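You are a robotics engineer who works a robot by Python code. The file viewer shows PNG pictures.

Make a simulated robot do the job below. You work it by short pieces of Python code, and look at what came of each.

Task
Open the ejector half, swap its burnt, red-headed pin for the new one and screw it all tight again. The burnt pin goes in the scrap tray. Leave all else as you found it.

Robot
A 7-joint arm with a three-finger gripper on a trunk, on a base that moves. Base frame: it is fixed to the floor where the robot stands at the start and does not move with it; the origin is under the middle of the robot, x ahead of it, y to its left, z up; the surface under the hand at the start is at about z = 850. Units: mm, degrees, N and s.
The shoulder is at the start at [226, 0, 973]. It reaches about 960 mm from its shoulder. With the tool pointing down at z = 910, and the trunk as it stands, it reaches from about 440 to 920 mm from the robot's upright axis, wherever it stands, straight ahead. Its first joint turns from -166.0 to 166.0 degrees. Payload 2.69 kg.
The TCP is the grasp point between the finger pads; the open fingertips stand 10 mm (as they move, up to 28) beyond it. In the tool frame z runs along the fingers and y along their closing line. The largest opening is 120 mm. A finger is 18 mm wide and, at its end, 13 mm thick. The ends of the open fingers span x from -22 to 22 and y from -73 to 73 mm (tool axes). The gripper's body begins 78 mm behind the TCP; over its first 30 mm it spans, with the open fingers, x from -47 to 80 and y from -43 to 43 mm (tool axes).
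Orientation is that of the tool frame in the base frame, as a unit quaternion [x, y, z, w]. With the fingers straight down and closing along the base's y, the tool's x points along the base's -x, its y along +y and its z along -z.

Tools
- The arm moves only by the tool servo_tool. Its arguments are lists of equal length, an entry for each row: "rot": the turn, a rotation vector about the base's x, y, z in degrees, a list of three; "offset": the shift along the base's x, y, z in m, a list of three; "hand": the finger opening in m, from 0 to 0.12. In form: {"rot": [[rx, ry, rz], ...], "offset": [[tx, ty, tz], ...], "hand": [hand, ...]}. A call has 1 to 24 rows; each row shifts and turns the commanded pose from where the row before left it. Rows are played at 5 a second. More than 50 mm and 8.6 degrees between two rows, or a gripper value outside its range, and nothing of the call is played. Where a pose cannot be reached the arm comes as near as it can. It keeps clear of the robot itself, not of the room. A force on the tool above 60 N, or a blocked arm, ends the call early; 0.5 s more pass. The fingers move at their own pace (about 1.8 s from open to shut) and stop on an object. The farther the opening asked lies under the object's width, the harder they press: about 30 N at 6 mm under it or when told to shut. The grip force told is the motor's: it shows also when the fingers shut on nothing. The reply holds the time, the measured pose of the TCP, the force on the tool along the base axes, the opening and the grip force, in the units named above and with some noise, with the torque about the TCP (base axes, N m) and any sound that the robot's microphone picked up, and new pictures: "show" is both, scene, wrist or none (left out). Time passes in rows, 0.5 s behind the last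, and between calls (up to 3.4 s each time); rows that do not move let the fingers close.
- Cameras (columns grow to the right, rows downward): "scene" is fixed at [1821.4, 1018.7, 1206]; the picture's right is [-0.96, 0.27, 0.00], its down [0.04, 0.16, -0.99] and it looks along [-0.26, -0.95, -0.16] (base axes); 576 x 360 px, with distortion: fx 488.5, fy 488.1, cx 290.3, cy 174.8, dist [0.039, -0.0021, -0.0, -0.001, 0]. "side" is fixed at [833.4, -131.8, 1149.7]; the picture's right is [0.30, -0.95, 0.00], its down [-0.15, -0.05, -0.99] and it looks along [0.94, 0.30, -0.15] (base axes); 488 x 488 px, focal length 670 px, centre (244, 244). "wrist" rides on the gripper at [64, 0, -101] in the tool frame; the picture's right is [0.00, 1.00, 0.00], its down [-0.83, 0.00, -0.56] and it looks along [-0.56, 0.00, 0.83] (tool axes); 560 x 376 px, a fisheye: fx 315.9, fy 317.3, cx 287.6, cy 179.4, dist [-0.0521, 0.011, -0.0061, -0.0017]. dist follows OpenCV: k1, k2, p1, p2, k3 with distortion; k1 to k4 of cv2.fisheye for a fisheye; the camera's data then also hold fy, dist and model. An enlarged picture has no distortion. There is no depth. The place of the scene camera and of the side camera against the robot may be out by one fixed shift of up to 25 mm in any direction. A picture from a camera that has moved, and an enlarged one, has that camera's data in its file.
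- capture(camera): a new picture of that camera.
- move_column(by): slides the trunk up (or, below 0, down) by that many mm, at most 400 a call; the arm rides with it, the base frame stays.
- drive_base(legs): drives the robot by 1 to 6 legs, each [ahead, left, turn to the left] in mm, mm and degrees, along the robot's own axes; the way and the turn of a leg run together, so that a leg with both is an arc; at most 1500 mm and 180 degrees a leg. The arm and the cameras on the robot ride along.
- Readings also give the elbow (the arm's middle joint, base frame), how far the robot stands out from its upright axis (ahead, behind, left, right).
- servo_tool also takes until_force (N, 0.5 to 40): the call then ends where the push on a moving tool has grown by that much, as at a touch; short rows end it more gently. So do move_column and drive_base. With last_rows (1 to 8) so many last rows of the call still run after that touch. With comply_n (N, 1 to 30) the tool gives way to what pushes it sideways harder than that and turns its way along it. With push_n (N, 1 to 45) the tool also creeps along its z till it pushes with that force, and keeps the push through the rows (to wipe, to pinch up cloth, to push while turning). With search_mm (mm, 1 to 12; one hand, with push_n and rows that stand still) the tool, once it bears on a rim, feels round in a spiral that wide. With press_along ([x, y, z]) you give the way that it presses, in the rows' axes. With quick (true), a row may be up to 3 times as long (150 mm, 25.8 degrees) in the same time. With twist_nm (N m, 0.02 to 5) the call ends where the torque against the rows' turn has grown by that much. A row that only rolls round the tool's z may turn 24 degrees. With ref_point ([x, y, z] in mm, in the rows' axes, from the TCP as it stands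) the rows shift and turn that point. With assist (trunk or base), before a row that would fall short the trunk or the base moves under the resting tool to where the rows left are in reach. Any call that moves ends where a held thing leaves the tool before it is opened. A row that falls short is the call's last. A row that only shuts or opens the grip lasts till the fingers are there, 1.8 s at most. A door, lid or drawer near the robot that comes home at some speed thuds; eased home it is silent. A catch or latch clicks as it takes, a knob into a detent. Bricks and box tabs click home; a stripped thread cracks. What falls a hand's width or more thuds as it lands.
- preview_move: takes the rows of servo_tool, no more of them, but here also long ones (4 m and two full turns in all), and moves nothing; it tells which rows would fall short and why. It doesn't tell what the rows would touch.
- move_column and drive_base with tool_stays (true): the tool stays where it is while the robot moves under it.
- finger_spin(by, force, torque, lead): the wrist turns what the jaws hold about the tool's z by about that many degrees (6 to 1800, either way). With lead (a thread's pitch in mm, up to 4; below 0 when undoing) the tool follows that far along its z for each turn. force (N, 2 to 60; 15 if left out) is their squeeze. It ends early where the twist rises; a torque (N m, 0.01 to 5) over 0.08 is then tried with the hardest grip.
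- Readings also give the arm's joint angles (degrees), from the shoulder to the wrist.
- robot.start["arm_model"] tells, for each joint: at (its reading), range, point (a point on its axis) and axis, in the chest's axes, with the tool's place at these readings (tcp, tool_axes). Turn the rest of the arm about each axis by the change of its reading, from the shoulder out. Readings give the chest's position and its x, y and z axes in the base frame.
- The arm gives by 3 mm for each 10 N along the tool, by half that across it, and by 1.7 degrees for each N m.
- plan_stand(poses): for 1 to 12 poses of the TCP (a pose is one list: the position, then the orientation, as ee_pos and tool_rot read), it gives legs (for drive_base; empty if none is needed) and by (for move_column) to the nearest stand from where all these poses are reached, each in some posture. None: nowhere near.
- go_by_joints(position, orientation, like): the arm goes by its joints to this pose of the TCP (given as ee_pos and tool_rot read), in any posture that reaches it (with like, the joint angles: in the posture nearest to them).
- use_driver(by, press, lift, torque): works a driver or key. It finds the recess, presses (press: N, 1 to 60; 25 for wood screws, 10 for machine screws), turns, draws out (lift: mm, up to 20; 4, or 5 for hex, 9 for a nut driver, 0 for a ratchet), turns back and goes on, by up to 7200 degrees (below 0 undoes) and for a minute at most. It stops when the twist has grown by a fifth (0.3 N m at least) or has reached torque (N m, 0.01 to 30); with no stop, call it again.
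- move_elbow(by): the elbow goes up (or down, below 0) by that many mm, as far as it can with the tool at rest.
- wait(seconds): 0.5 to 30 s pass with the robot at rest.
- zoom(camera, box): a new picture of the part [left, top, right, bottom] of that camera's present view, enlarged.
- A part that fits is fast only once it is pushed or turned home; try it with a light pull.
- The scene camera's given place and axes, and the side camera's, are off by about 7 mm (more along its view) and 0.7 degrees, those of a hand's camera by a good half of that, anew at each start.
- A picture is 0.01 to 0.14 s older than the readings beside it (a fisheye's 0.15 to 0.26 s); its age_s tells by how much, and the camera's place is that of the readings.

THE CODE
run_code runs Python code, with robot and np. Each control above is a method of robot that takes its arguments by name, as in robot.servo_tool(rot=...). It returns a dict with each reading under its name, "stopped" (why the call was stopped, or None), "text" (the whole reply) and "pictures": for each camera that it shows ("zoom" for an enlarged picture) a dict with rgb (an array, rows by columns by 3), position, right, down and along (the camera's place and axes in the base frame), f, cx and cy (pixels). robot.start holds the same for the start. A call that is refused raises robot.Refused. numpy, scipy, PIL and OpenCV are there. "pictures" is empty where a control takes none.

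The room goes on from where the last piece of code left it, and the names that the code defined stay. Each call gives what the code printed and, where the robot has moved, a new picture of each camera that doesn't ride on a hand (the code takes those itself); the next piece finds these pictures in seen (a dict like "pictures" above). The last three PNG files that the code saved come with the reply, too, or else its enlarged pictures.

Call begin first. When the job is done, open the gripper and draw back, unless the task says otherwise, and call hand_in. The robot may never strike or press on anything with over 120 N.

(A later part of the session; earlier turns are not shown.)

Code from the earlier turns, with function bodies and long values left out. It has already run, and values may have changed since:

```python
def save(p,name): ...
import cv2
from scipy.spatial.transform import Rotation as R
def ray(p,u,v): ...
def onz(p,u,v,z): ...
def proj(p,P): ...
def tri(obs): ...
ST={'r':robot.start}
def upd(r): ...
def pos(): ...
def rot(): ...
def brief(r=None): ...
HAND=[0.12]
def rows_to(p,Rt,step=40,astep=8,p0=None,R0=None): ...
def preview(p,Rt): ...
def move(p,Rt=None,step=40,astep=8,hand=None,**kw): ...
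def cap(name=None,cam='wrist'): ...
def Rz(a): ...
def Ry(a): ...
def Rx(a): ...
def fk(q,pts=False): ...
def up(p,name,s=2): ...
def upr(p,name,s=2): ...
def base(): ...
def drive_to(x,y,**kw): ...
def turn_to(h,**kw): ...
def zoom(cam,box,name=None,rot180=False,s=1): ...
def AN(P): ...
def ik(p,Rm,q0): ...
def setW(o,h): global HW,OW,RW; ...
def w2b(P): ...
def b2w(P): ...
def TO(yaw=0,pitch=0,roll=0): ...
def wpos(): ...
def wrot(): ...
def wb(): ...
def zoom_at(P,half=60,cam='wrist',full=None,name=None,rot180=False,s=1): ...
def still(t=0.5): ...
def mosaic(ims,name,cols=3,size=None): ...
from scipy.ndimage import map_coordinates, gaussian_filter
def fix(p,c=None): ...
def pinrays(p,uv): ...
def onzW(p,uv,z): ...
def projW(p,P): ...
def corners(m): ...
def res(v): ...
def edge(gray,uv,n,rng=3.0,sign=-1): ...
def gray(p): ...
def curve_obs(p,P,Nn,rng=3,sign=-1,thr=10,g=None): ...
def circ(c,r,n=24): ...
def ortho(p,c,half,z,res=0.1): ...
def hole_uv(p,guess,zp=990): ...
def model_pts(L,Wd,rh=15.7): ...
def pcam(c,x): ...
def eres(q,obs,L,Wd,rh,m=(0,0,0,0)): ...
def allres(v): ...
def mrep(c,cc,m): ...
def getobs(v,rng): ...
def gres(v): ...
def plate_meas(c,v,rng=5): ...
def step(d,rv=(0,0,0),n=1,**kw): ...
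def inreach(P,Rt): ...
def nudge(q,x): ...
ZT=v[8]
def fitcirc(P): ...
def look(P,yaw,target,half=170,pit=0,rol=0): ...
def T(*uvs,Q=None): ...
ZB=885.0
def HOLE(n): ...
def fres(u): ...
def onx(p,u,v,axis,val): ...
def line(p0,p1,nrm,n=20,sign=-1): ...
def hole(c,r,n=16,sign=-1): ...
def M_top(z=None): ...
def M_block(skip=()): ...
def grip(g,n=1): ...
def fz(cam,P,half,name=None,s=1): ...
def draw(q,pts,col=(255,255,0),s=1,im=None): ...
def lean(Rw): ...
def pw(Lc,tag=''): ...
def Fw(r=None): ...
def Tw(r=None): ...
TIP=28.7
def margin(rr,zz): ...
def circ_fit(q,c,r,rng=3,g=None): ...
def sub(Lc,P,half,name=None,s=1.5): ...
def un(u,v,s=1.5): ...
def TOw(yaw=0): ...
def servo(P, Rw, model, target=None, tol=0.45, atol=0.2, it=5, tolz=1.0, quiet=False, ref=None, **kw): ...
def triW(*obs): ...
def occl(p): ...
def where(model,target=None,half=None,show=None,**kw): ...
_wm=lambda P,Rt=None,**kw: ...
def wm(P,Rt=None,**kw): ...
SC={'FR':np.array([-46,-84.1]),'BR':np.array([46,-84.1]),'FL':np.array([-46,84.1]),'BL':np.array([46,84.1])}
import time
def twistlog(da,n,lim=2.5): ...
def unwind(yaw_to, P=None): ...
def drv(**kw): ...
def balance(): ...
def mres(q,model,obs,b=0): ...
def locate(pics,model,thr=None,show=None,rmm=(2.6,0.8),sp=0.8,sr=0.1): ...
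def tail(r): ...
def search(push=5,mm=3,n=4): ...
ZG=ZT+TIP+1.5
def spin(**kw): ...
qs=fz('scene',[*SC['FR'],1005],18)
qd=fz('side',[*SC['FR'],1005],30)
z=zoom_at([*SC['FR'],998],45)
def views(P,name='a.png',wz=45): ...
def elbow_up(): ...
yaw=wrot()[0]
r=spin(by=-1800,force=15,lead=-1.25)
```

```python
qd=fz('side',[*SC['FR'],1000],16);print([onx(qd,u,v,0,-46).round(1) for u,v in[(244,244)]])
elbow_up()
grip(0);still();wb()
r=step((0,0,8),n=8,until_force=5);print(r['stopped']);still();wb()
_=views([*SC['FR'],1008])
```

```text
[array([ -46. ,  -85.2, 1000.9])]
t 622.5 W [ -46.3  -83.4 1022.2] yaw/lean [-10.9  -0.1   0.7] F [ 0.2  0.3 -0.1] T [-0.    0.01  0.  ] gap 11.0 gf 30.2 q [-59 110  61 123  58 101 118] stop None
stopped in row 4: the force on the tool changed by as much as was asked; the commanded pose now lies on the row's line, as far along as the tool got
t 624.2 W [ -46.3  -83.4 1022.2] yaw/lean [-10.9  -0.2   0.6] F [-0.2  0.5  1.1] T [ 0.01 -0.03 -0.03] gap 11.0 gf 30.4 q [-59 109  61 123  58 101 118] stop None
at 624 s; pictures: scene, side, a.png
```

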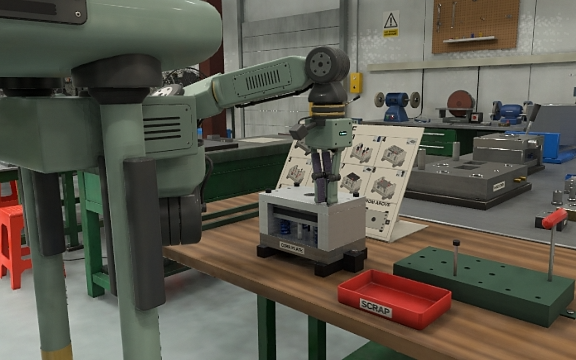

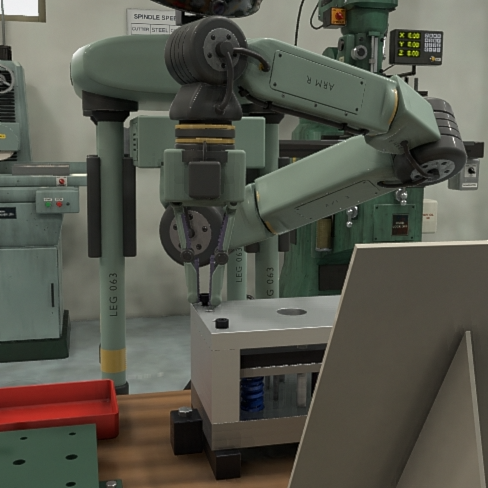

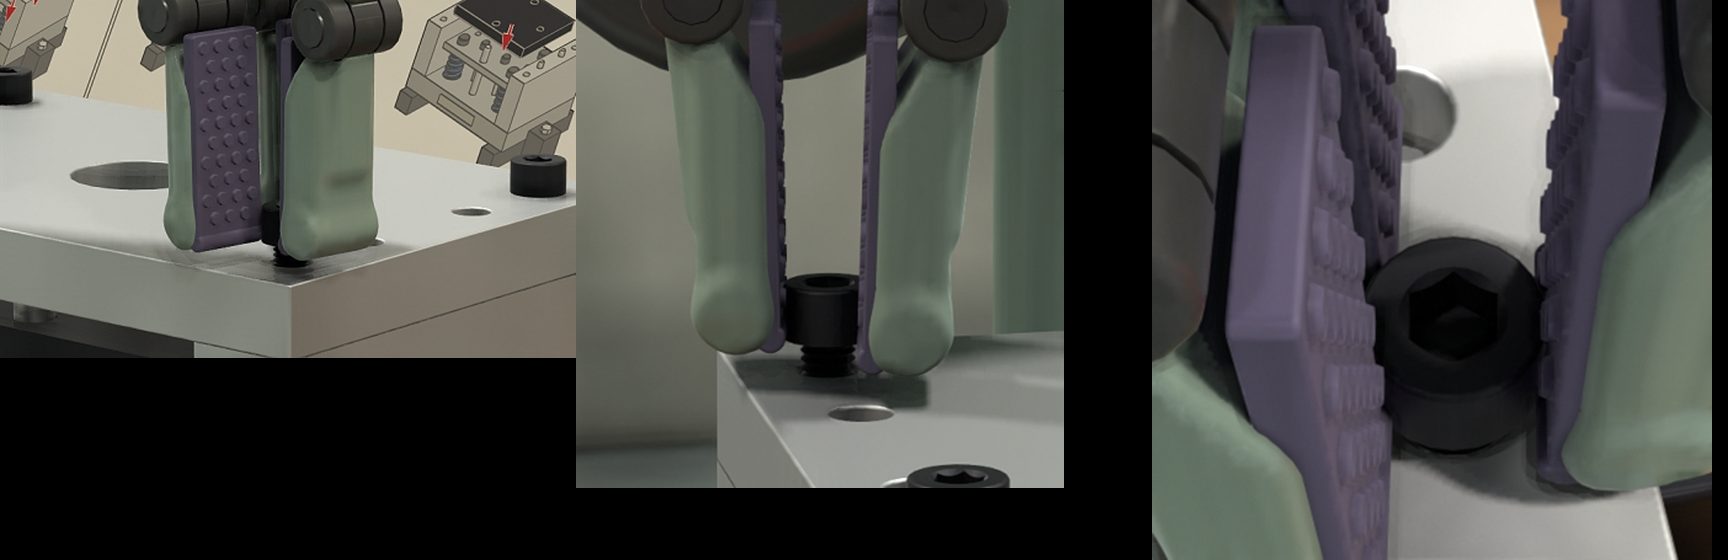

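```python
def turn(deg,lead=1.25,ref=(0,1.0,0),rate=20,**kw):
    # deg>0: anticlockwise from above (undo); follows the thread
    n=int(np.ceil(abs(deg)/rate));rp=rot().apply(ref)
    r=upd(robot.servo_tool(rot=[[0,0,deg/n]]*n,offset=[[0,0,lead*deg/360/n/1000]]*n,hand=[HAND[0]]*n,ref_point=list(rp),**kw));return r
def head_z(xy,z0):
    q=fz('scene',[*xy,z0],12);g=np.asarray(q['rgb']).mean(2)
    zs=np.arange(z0+14,z0-14,-0.05);uv=projW(q,np.c_[np.full(len(zs),xy[0]),np.full(len(zs),xy[1]),zs])
    return q,zs,map_coordinates(g,[uv[:,1],uv[:,0]],order=1)
Lc=where(M_top());pw(Lc)
for i in range(4):
    r=turn(65,twist_nm=0.25);print(Fw().round(1),Tw().round(2),r['stopped'],r['joint angles'])
still();wb()
r=step((0,0,8),n=8,until_force=5);print(r['stopped']);still();wb()
Lc=where(M_top());pw(Lc)
_=views([*SC['FR'],1008])
```

```text
true [ -46.26  -84.5  1022.86] [-10.92  -0.17   0.5 ] read [ -46.3  -83.4 1022.2] fit 112 114 0.06
[-1.2 -1.5  0.4] [-0.04  0.06  0.  ] None [-61.1, 113.7, 63.0, 123.0, 55.7, 97.3, 55.5]
[-1.9 -1.9 -0.9] [-0.03  0.03  0.  ] None [-61.2, 114.1, 63.2, 122.8, 55.4, 97.2, -8.8]
[-0.8 -3.5  0.5] [-0.09  0.03 -0.02] None [-61.4, 114.6, 63.6, 122.9, 55.0, 97.0, -74.0]
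[ 0.7 -3.2  0. ] [-0.11 -0.04  0.  ] None [-61.9, 115.1, 63.6, 122.9, 54.3, 96.4, -138.7]
t 630.0 W [ -47.5  -83.3 1024.1] yaw/lean [-110.4    0.4    0. ] F [ 1.9 -3.   0. ] T [-0.07 -0.02 -0.01] gap 11.0 gf 29.4 q [ -62  115   64  123   54   96 -139] stop None
None
t 632.4 W [ -45.6  -82.8 1032.4] yaw/lean [-110.8    0.4   -0.2] F [-0.9  0.1 -0.6] T [ 0.    0.   -0.02] gap 11.0 gf 30.1 q [ -62  116   63  122   54   97 -138] stop None
 true [ -46.57  -82.72 1033.5 ] [-110.88    0.51   -0.2 ] read [ -45.6  -82.8 1032.4] fit 55 56 0.05
at 632 s; pictures: scene, side, a.png
```

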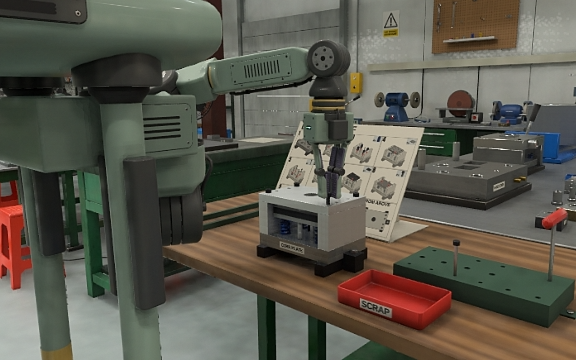

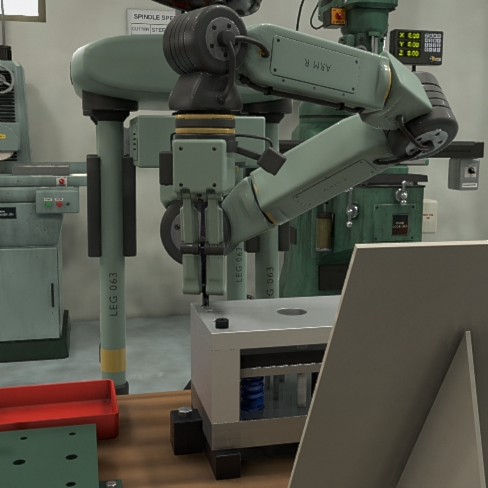

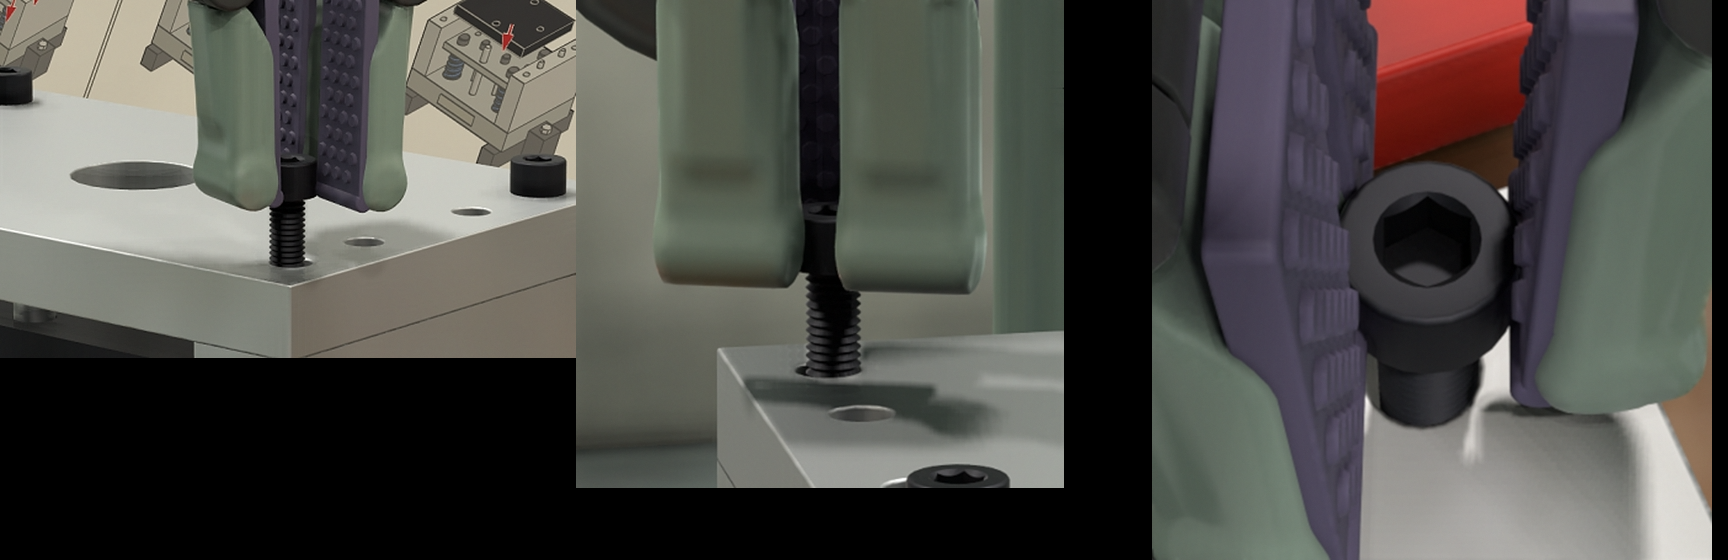

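```python
r=step((0,-0.5,45),n=9,until_force=6);print(r['stopped']);still();wb()
r=step((0,0,48),n=9,until_force=6);print(r['stopped']);still();wb()
Lc=where(M_top());pw(Lc)
qs=fz('scene',[*SC['FR'],1050],40);qd=fz('side',[*SC['FR'],1050],62);z=zoom_at([*SC['FR'],1050],50)
mosaic([qs['rgb'],qd['rgb'],z['rgb'][::-1,::-1]],'a.png',3)
qs=fz('scene',[*SC['FR'],1000],14);qd=fz('side',[*SC['FR'],1000],22)
mosaic([qs['rgb'],qd['rgb']],'b.png',2)
```

```text
None
t 635.1 W [ -46.2  -83.1 1077.2] yaw/lean [-110.8    0.4   -0.2] F [ 0.6 -0.4 -0.1] T [0.01 0.02 0.01] gap 11.0 gf 30.3 q [ -62  119   59  117   50  101 -136] stop None
None
t 638.0 W [ -46.7  -83.7 1126.7] yaw/lean [-110.8    0.4   -0.2] F [0.1 1.  0. ] T [-0.04 -0.    0.  ] gap 11.0 gf 29.9 q [ -61  122   56  110   46  106 -135] stop None
 true [ -46.38  -82.91 1126.69] [-110.89    0.47   -0.21] read [ -46.7  -83.7 1126.7] fit 73 73 0.04
at 638 s; pictures: scene, side, a.png, b.png
```

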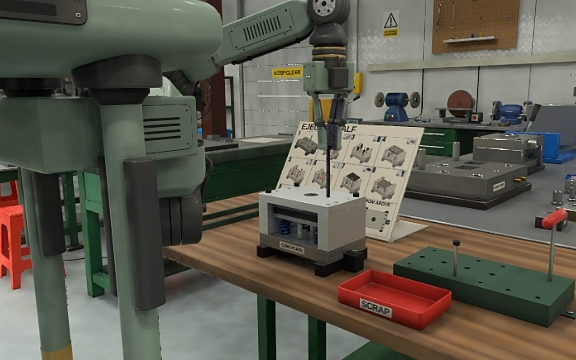

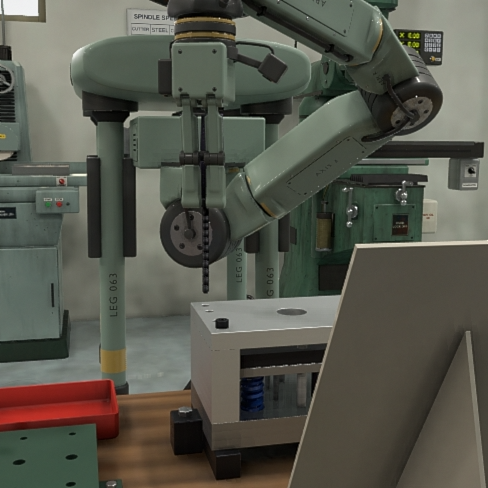

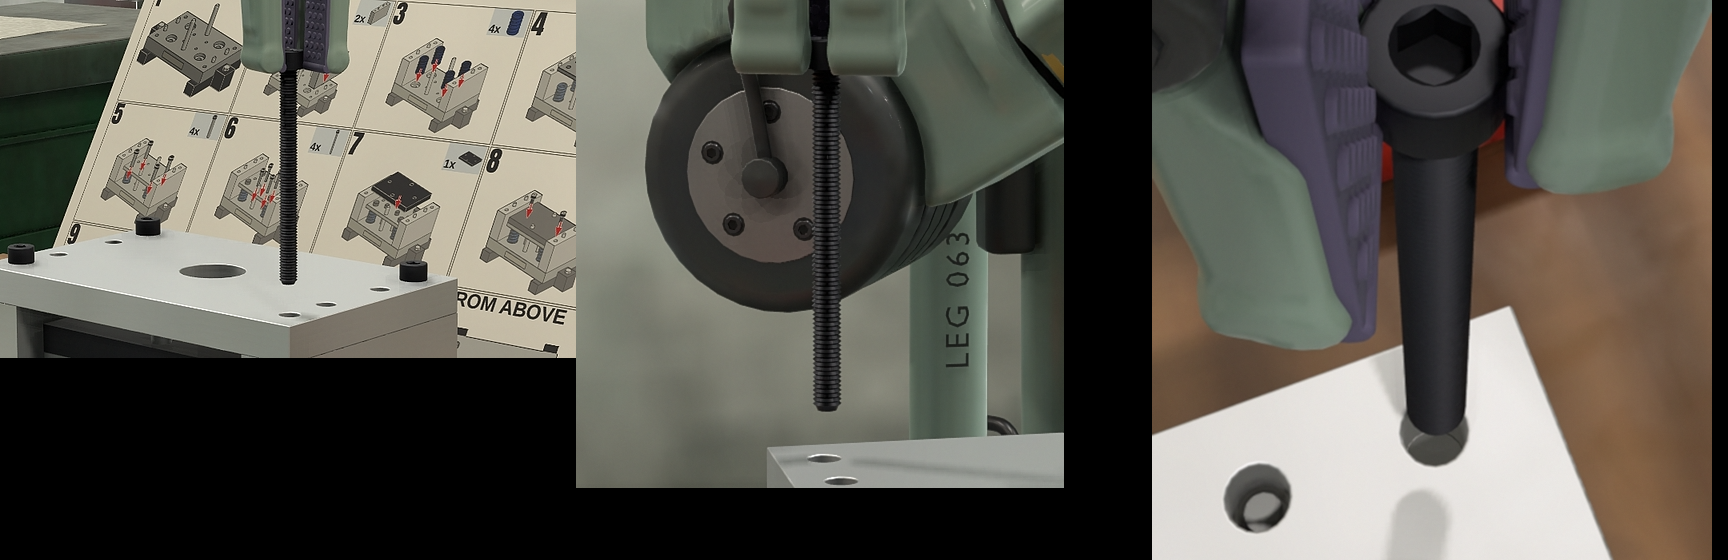

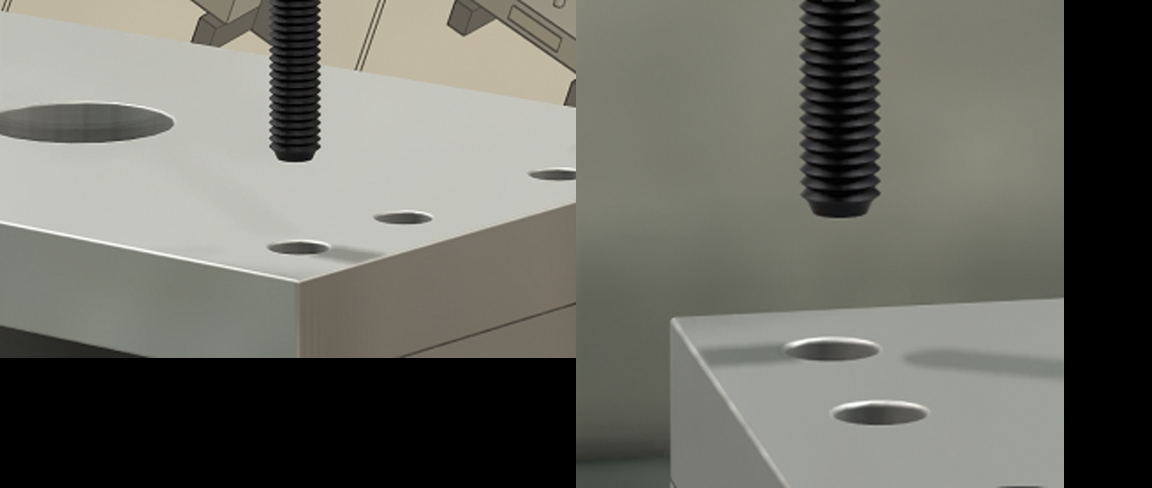

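```python
def dark_tip(q,P,r=4.0,thr=45,up=8):
    g=np.asarray(q['rgb']).mean(2);sc=q['f']/np.linalg.norm(w2b(P)-q['position']);u0,v0=projW(q,P)[0]
    m=(gaussian_filter(g,1.0)<thr).astype('uint8');m=cv2.morphologyEx(m,cv2.MORPH_CLOSE,np.ones((7,7)));m=cv2.morphologyEx(m,cv2.MORPH_OPEN,np.ones((5,int(r*sc*.6)|1)))
    n,lab=cv2.connectedComponents(m);vv=int(v0-6*sc);row=lab[vv];us=np.nonzero(row)[0];k=row[us[np.abs(us-u0).argmin()]]
    ys,xs=np.nonzero(lab==k);vb=ys.max()
    sel=(ys>vb-up*sc)&(ys<vb-2.5*sc);ta=projW(q,[P,np.array(P)+[0,0,5]]);sl=(ta[1,0]-ta[0,0])/(ta[1,1]-ta[0,1])
    u=xs[sel].mean()+sl*(vb-ys[sel].mean());w=sel.sum()/len(np.unique(ys[sel]))/sc
    return u,vb-0.55*sc,w
def find_tip(P,name=None,**kw):
    qs=fz('scene',P,14);qd=fz('side',P,22);a=dark_tip(qs,P,**kw);b=dark_tip(qd,P,**kw)
    X,e=triW((qs,a[0],a[1],1),(qd,b[0],b[1],1));print('tip',X.round(2),e,'widths',round(a[2],1),round(b[2],1))
    if name: mosaic([draw(qs,[X]),draw(qd,[X])],name,2)
    return X
def upright(yaw,head,tip):
    ax=np.array(tip)-np.array(head);ax/=np.linalg.norm(ax);rv=np.cross(ax,[0,0,1.])
    return TOw(yaw)*R.from_rotvec(rv)
unwind(30);wm([*SC['FR'],1127],TO(30))
Lc=where(M_top());pw(Lc)
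X=find_tip(Lc['tcp']+Lc['R'].apply([0,1,122]),'a.png');TT=Lc['R'].inv().apply(X-Lc['tcp']);print(TT)
HD=np.array([0,0.8,24])
wm([0,-200,1127],TO(30));wm([*HOLE('b0')[:2],1040],TO(30))
Lc=servo(HOLE('b0')+[0,0,3],upright(30,HD,TT),M_block(),ref=TT,tol=0.45,atol=0.3,it=6)
z=sub(Lc,HOLE('b0'),30);qs=fz('scene',HOLE('b0'),14);qd=fz('side',HOLE('b0'),22)
mosaic([draw(z,[HOLE('b0')])[::-1,::-1],draw(qs,[HOLE('b0')]),draw(qd,[HOLE('b0')])],'b.png',3)
```

```text
true [ -46.84  -83.75 1126.92] [29.37  0.02 -0.12] read [ -48.2  -83.1 1126.5] fit 79 85 0.05
tip [ -47.11  -81.57 1004.6 ] [0.04, 0.04] widths 6.6 6.4
[ -0.738   1.786 122.319]
servo it2 err [ 0.13 -0.09 -0.54] true [ 120.65 -227.7  1010.87] [29.84  0.2   0.76] read [ 120.4 -227.5 1011.1] fit 84 84 0.02
at 649 s; pictures: scene, side, a.png, b.png
```

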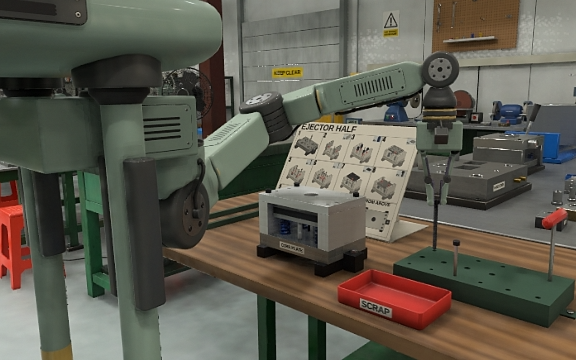

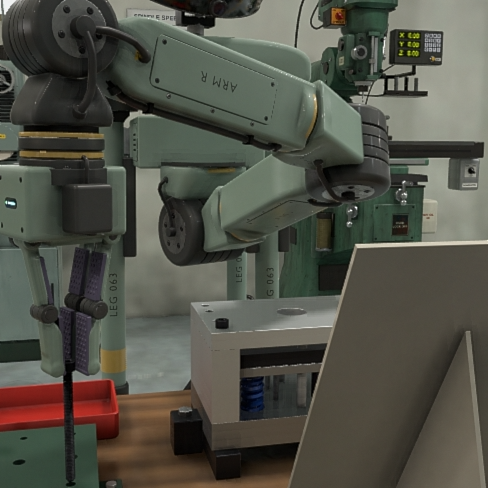

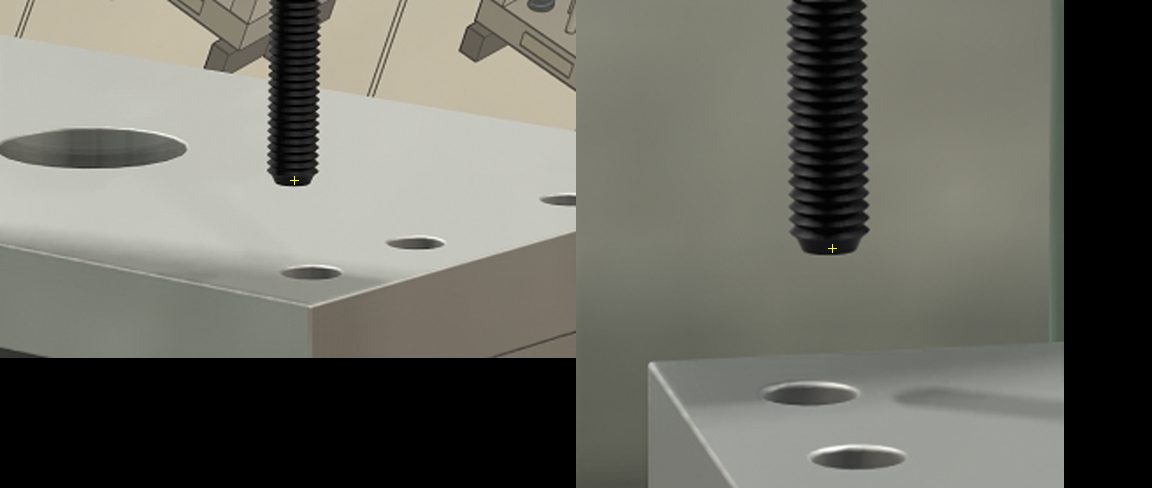

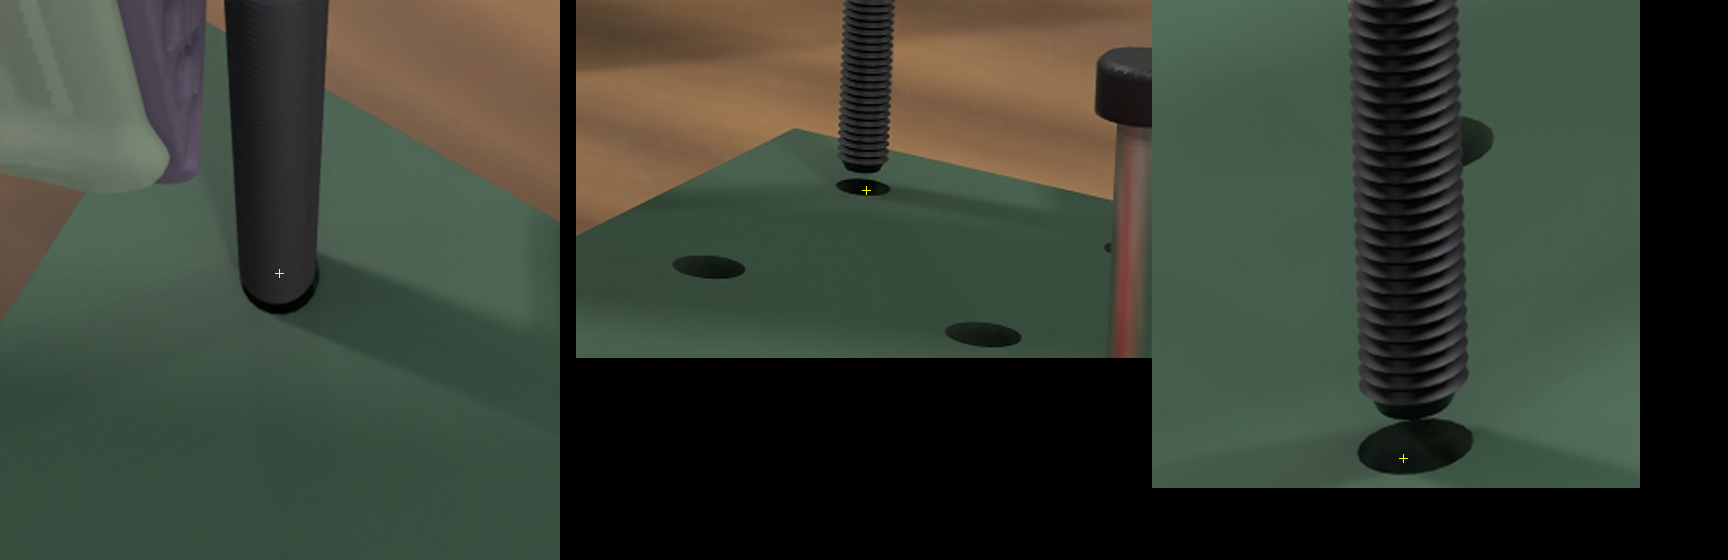

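```python
r=step((0,0,-10),n=8,until_force=3);print(r['stopped']);still();wb()
Lc=where(M_block(('b0',)));pw(Lc);print('tip',Lc['tcp']+Lc['R'].apply(TT))
qs=fz('scene',HOLE('b0'),14);qd=fz('side',HOLE('b0'),22)
mosaic([qs['rgb'],qd['rgb']],'b.png',2)
```

```text
None
t 651.5 W [ 120.5 -228.3 1002.2] yaw/lean [29.9  0.   0.8] F [ 0.5  0.9 -0.1] T [ 0.11 -0.08  0.02] gap 11.0 gf 30.0 q [-24 108  78  86  72 102  84] stop None
 true [ 119.25 -229.14 1001.15] [29.86 -0.06  0.65] read [ 120.5 -228.3 1002.2] fit 88 88 0.02
tip [ 119.137 -228.611  878.819]
at 652 s; pictures: scene, side, b.png
```

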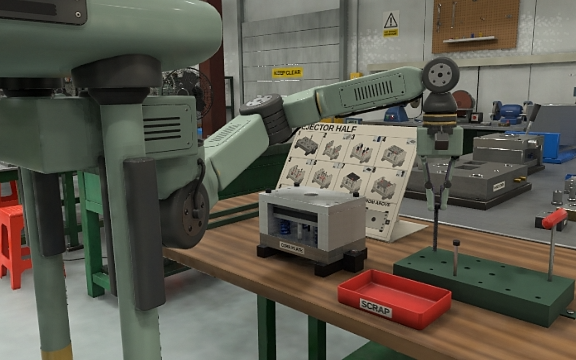

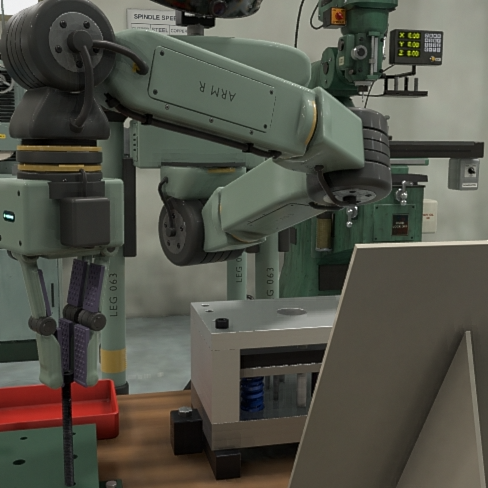

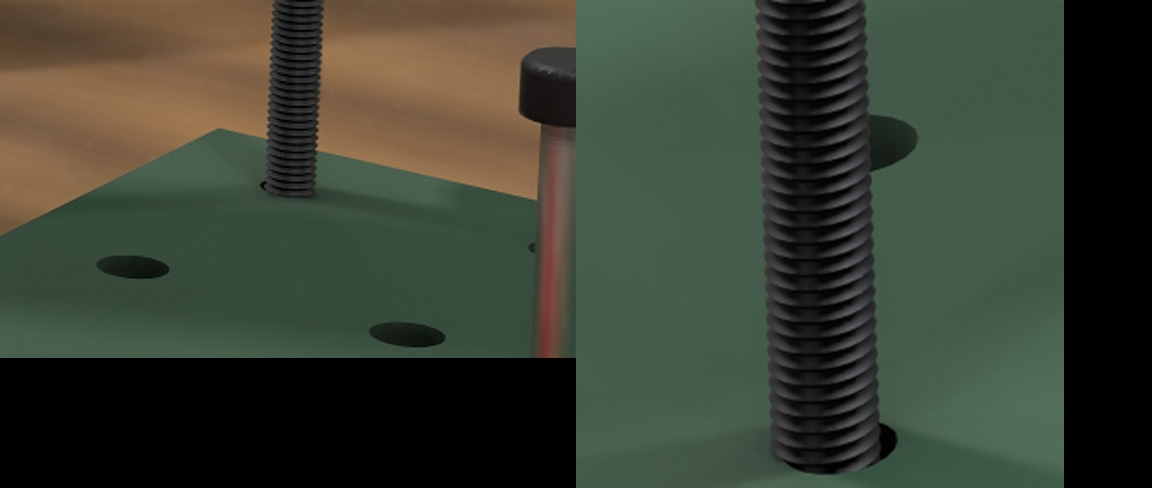

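```python
r=step((0.9,1.0,-18),n=6,until_force=4);print(r['stopped'])
r=step((0,0,-12),n=10,until_force=3);print(r['stopped']);still();wb()
Lc=where(M_block(('b0',)));pw(Lc);print('tip',Lc['tcp']+Lc['R'].apply(TT))
grip(26);step((0,0,25),n=2);still()
qs=fz('scene',HOLE('b0')+[0,0,50],35,'a.png',s=1.5)
```

```text
None
stopped in row 6: the force on the tool changed by as much as was asked; the commanded pose now lies on the row's line, as far along as the tool got
t 655.4 W [ 121.  -228.1  977.7] yaw/lean [29.9  0.1  0.8] F [-0.2 -0.6  0.1] T [ 0.02 -0.   -0.01] gap 11.0 gf 29.3 q [-25 106  80  88  74 100  84] stop None
 true [ 121.44 -228.57  977.67] [29.86  0.15  0.78] read [ 121.  -228.1  977.7] fit 83 83 0.02
tip [ 120.862 -228.321  855.341]
at 658 s; pictures: scene, side, a.png
```

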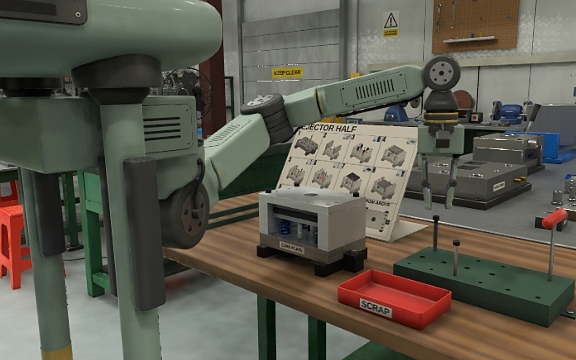

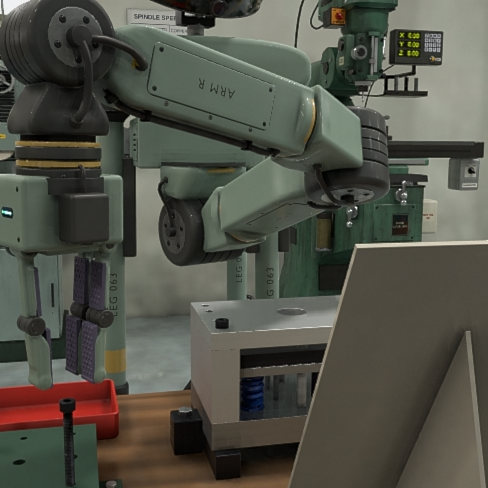

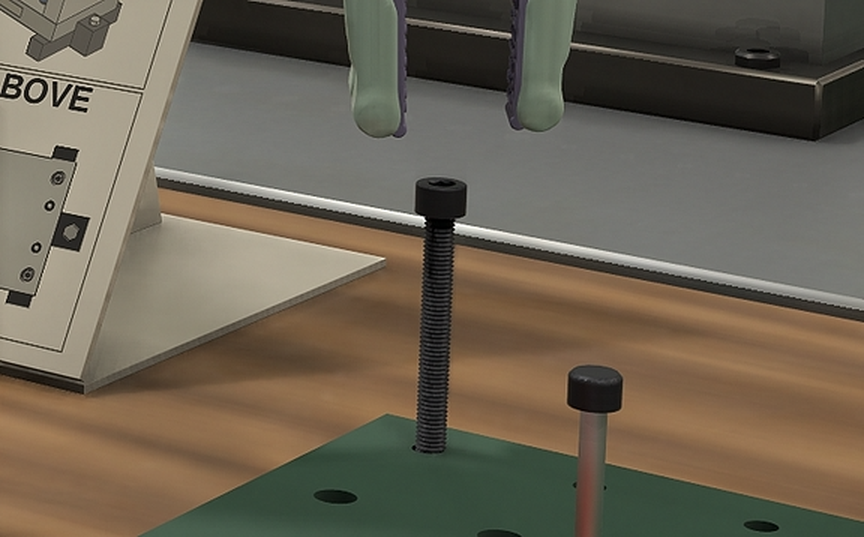

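```python
def q7(): return ST['r']['joint angles'][6]
def roll_to(q,ref=(0,0,0)):
    d=q7()-q
    if abs(d)>3: r=turn(d,lead=0,ref=ref,rate=22);assert not r['stopped'],r['stopped']
    still()
HO=np.array([0,0.9,0])
def centre(xy,z,model,tol=0.6,it=3,quiet=True):
    return servo([*xy,z],TOw(wrot()[0]),model,ref=HO,tol=tol,atol=0.35,it=it,tolz=0.8,quiet=quiet)
def unscrew(xy,zs,model,h=0.4,pull_from=4.0,maxs=8,minz=1.5,openg=22):
    for i in range(maxs):
        if ST['r']['finger_gap']<openg-3: grip(openg)
        roll_to(150,HO);elbow_up()
        Lc=centre(xy,zs+TIP+max(minz,h-0.3),model)
        grip(0);gap=ST['r']['finger_gap'];F0=Fw()
        r=turn(295,ref=HO,twist_nm=0.2);h+=1.0
        print(i,'at',Lc['tcp'].round(1),'gap',gap,'F',F0.round(1),Fw().round(1),'T',Tw().round(2),r['stopped'],'q7',q7())
        if r['stopped']: return False
        if h>pull_from:
            still();z0=wpos()[2];r=step((0,0,7),n=7,until_force=5);still()
            print('  pull',round(wpos()[2]-z0,1),bool(r['stopped']))
            if not r['stopped']: return True
    return False
wm([80,-200,1060],TO(0));wm([*SC['BR'],1045],TO(0),hand=0.024)
Lc=servo([*SC['BR'],ZG+12],TOw(0),M_top(),tol=1,atol=0.3,it=3)
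r=step((0,0,-11),n=4,until_force=4);print(r['stopped'])
ok=unscrew(SC['BR'],ZT,M_top());print(ok);wb()
_=views([*SC['BR'],1008])
```

```text
servo it3 err [-0.28  0.29  0.89] true [  46.28  -84.39 1031.61] [-0.11  0.4  -0.  ] read [  47.1  -84.1 1031. ] fit 117 118 0.06
None
0 at [  45.6  -85.4 1020. ] gap 11.6 F [-0.6 -0.4  0.1] [-0.5 -4.6 -0.5] T [-0.05 -0.   -0.01] None q7 -141.8
1 at [  45.9  -83.9 1021.3] gap 9.6 F [-2.6 -1.7  1.1] [-4.4  0.9  2.6] T [ 0.01 -0.01 -0.02] None q7 -145.7
2 at [  46.   -84.5 1020.2] gap 11.6 F [-1.  -0.1 -0.7] [-8.1 -1.2 -1.3] T [-0.01  0.27  0.01] None q7 -144.0
3 at [  46.7  -84.3 1022.7] gap 12.0 F [-1.7 -1.1 -0.1] [-5.6 -2.6 -0.8] T [-0.08  0.13  0.01] None q7 -145.0
  pull 0.0 True
4 at [  45.5  -84.5 1022.8] gap 11.6 F [ 0.4 -1.2  0.6] [-0.5 -0.1  0.1] T [0.03 0.03 0.02] None q7 -146.1
  pull 6.6 False
True
t 727.8 W [  44.7  -84.1 1030.7] yaw/lean [-94.8  -0.2  -0.2] F [-0.6  0.4 -1.3] T [-0.03 -0.01  0.03] gap 11.6 gf 29.6 q [ -52  115   71  106   61   99 -146] stop None
at 728 s; pictures: scene, side, a.png
```

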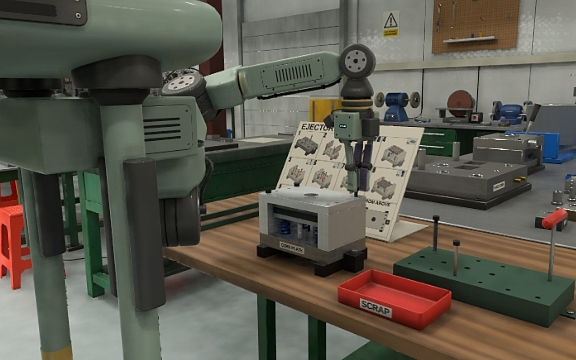

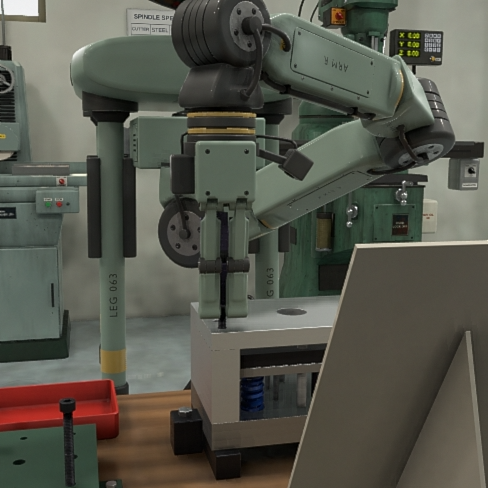

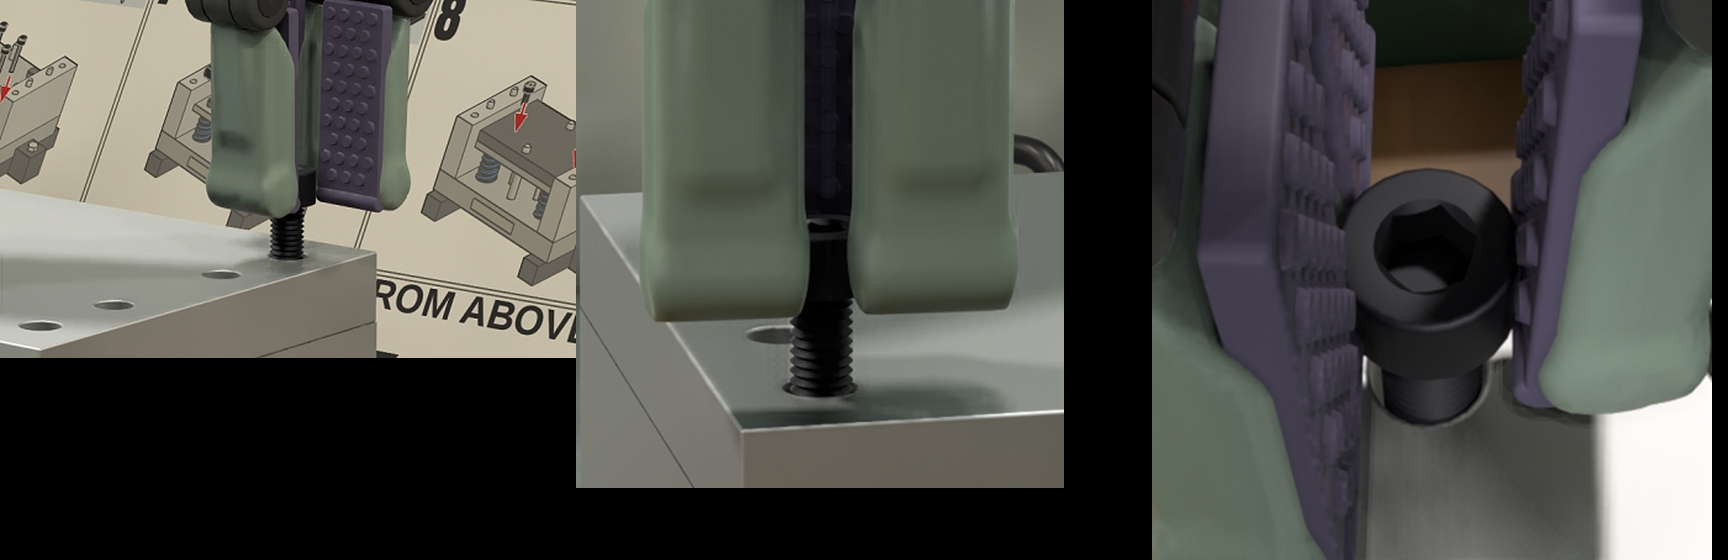

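```python
USED={'b0'}
def draw_out(ztop=1127):
    d=ztop-wpos()[2]
    r=step((0,0,d),n=int(d/5),until_force=6);still()
    if r['stopped']: raise RuntimeError(r['stopped'])
def measure_held(model,L=122,yaw=30,z=1127,name='a.png',**kw):
    unwind(yaw);wm([*SC['FR'],z],TO(yaw))
    Lc=where(model);pw(Lc)
    X=find_tip(Lc['tcp']+Lc['R'].apply([0,1,L]),name,**kw);TT=Lc['R'].inv().apply(X-Lc['tcp']);print('TT',TT.round(2))
    assert np.hypot(TT[0],TT[1])<6 and abs(TT[2]-L)<5
    return TT
def insert(P,Rw,TT,model,depth,tries=3,first=9,f=3):
    # tip over P, then down; lifts and tries again where it meets the rim
    for k_ in range(tries):
        Lc=servo(np.array(P)+[0,0,2.5],Rw,model,ref=TT,tol=0.45,atol=0.3,it=6,tolz=0.9,quiet=True)
        r=step((0,0,-first),n=7,until_force=f);still()
        Lc=where(model);tp=Lc['tcp']+Lc['R'].apply(TT);print('try',k_,'tip-P',(tp-P).round(1),'stopped',bool(r['stopped']),'F',Fw().round(1))
        if tp[2]<P[2]-3.5: break
        step((0,0,3),n=1)
    else: raise RuntimeError('not in')
    d=np.array([P[0]-tp[0],P[1]-tp[1],P[2]-depth+4-tp[2]])
    if d[2]<-1:
        r=step(d,n=max(2,int(-d[2]/3)),until_force=5)
        if r['stopped']: print('early stop');wb()
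    r=step((0,0,-10),n=10,until_force=f);still()
    Lc=where(model);tp=Lc['tcp']+Lc['R'].apply(TT);print('end tip-P',(tp-P).round(1),'stopped',bool(r['stopped']),'F',Fw().round(1),'gap',ST['r']['finger_gap'])
    return tp-P
def park(n_,TT,yaw=30,zt=1105):
    P=HOLE(n_)
    wm([0,-200,max(zt,wpos()[2])],TO(yaw));wm([*P[:2],zt],TO(yaw));wm([*P[:2],ZB+TT[2]+12],TO(yaw))
    USED.add(n_)
    e=insert(P,upright(yaw,HD,TT),TT,M_block(USED),30)
    assert e[2]<-27.5,e
    grip(24);step((0,0,25),n=2);still()
draw_out();TT=measure_held(M_top());park('b1',TT)
qs=fz('scene',HOLE('b1')+[0,0,50],35,'b.png',s=1.5)
```

```text
true [ -46.34  -84.68 1128.5 ] [29.79  0.21 -0.25] read [ -46.4  -84.2 1129.5] fit 80 83 0.05
tip [ -46.34  -83.68 1006.11] [0.02, 0.02] widths 6.6 6.4
TT [ -0.62   0.19 122.4 ]
try 0 tip-P [ 1.3  1.2 -6.4] stopped False F [-0.2  0.2 -0.6]
end tip-P [  0.   -0.6 -29.3] stopped True F [ 0.  -0.5  1. ] gap 11.6
at 759 s; pictures: scene, side, a.png, b.png
```

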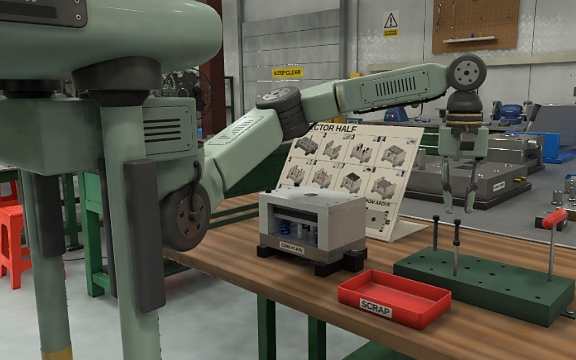

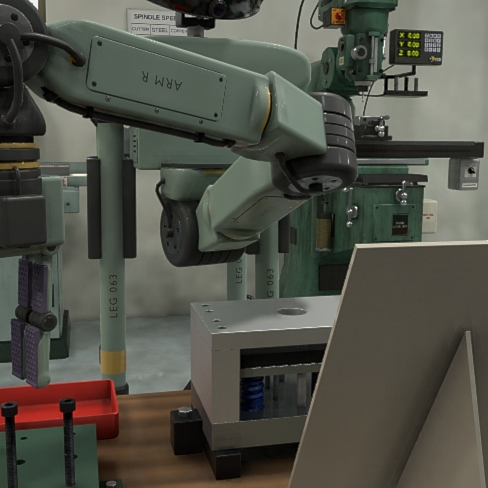

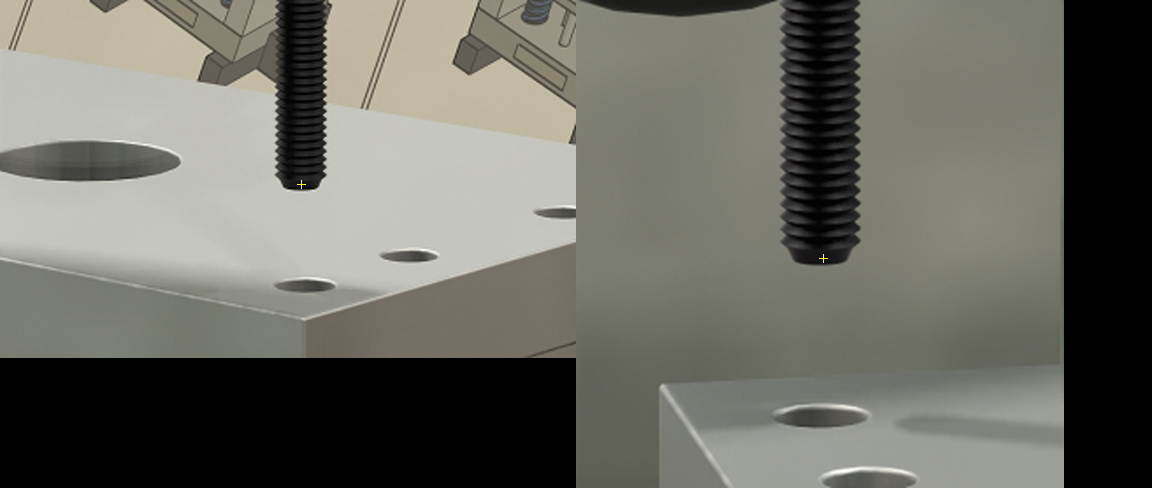

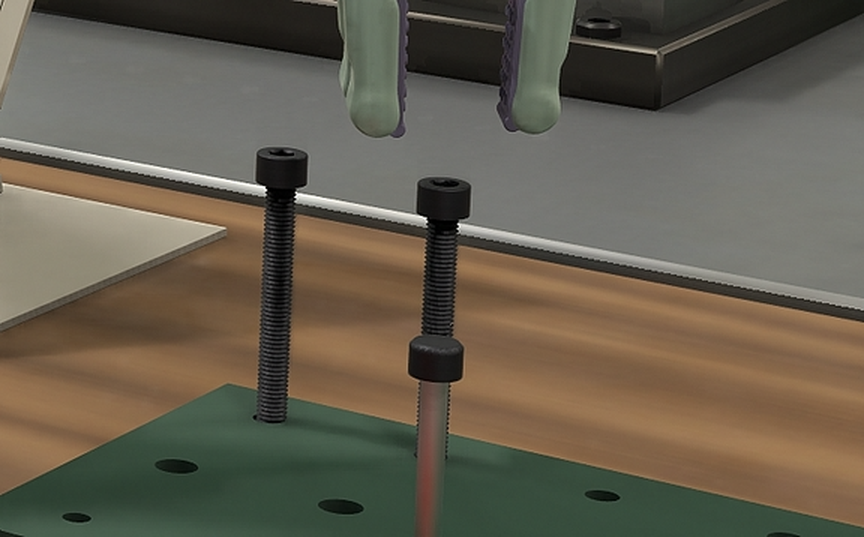

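```python
wm([80,-200,1070],TO(10));wm([*SC['FL'],1050],TO(10),hand=0.024)
Lc=servo([*SC['FL'],ZG+12],TOw(10),M_top(),tol=1,atol=0.3,it=3)
r=step((0,0,-11),n=4,until_force=4);print(r['stopped'])
ok=unscrew(SC['FL'],ZT,M_top(),h=0.5);print(ok);wb()
assert ok
draw_out(1125);TT=measure_held(M_top());park('b2',TT)
qs=fz('scene',HOLE('b1')+[0,0,50],35,'b.png',s=1.5)
```

```text
servo it2 err [-0.57 -0.71 -0.83] true [ -45.43   84.81 1033.33] [10.1  -0.02  0.13] read [ -45.2   84.7 1032.7] fit 148 153 0.04
None
0 at [ -46.1   83.1 1020.7] gap 11.1 F [-1.   1.1  1.4] [0.5 0.9 0.6] T [0.03 0.04 0.01] None q7 -141.8
1 at [ -46.1   83.5 1021. ] gap 11.4 F [-0.   0.5  0.2] [-1.1  0.2  1.1] T [-0.01 -0.03  0.04] None q7 -145.0
2 at [ -46.5   83.6 1021.2] gap 11.6 F [ 0.4 -0.6  0.2] [ 2.3  2.1 -0.7] T [ 0.04 -0.06 -0.02] None q7 -145.0
3 at [ -46.4   83.8 1022.7] gap 11.6 F [0.3 0.2 0.4] [-1.8  2.6  0.4] T [ 0.   -0.01 -0.01] None q7 -145.1
  pull 0.0 True
4 at [ -45.    83.1 1024.1] gap 12.5 F [2.1 2.1 0.7] [ 2.2 -2.7  0.5] T [-0.07 -0.04  0.01] None q7 -144.7
  pull 7.0 False
True
t 824.0 W [ -45.1   84.9 1031.5] yaw/lean [-77.4   0.3  -0.1] F [ 0.1 -0.6 -0.6] T [-0.04  0.06  0.02] gap 12.5 gf 30.0 q [ -87  113   63  120   56  100 -144] stop None
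 true [ -45.36  -84.77 1128.67] [29.89 -0.01 -0.14] read [ -44.8  -85.1 1128.1] fit 76 83 0.04
tip [ -45.79  -83.77 1004.98] [0.07, 0.07] widths 6.6 6.3
TT [  0.04   0.84 123.69]
try 0 tip-P [ 1.5  1.2 -6.2] stopped False F [ 0.   0.4 -0.8]
end tip-P [  0.2  -0.  -29.3] stopped True F [-0.6  1.1 -0.3] gap 11.6
at 853 s; pictures: scene, side, a.png, b.png
```

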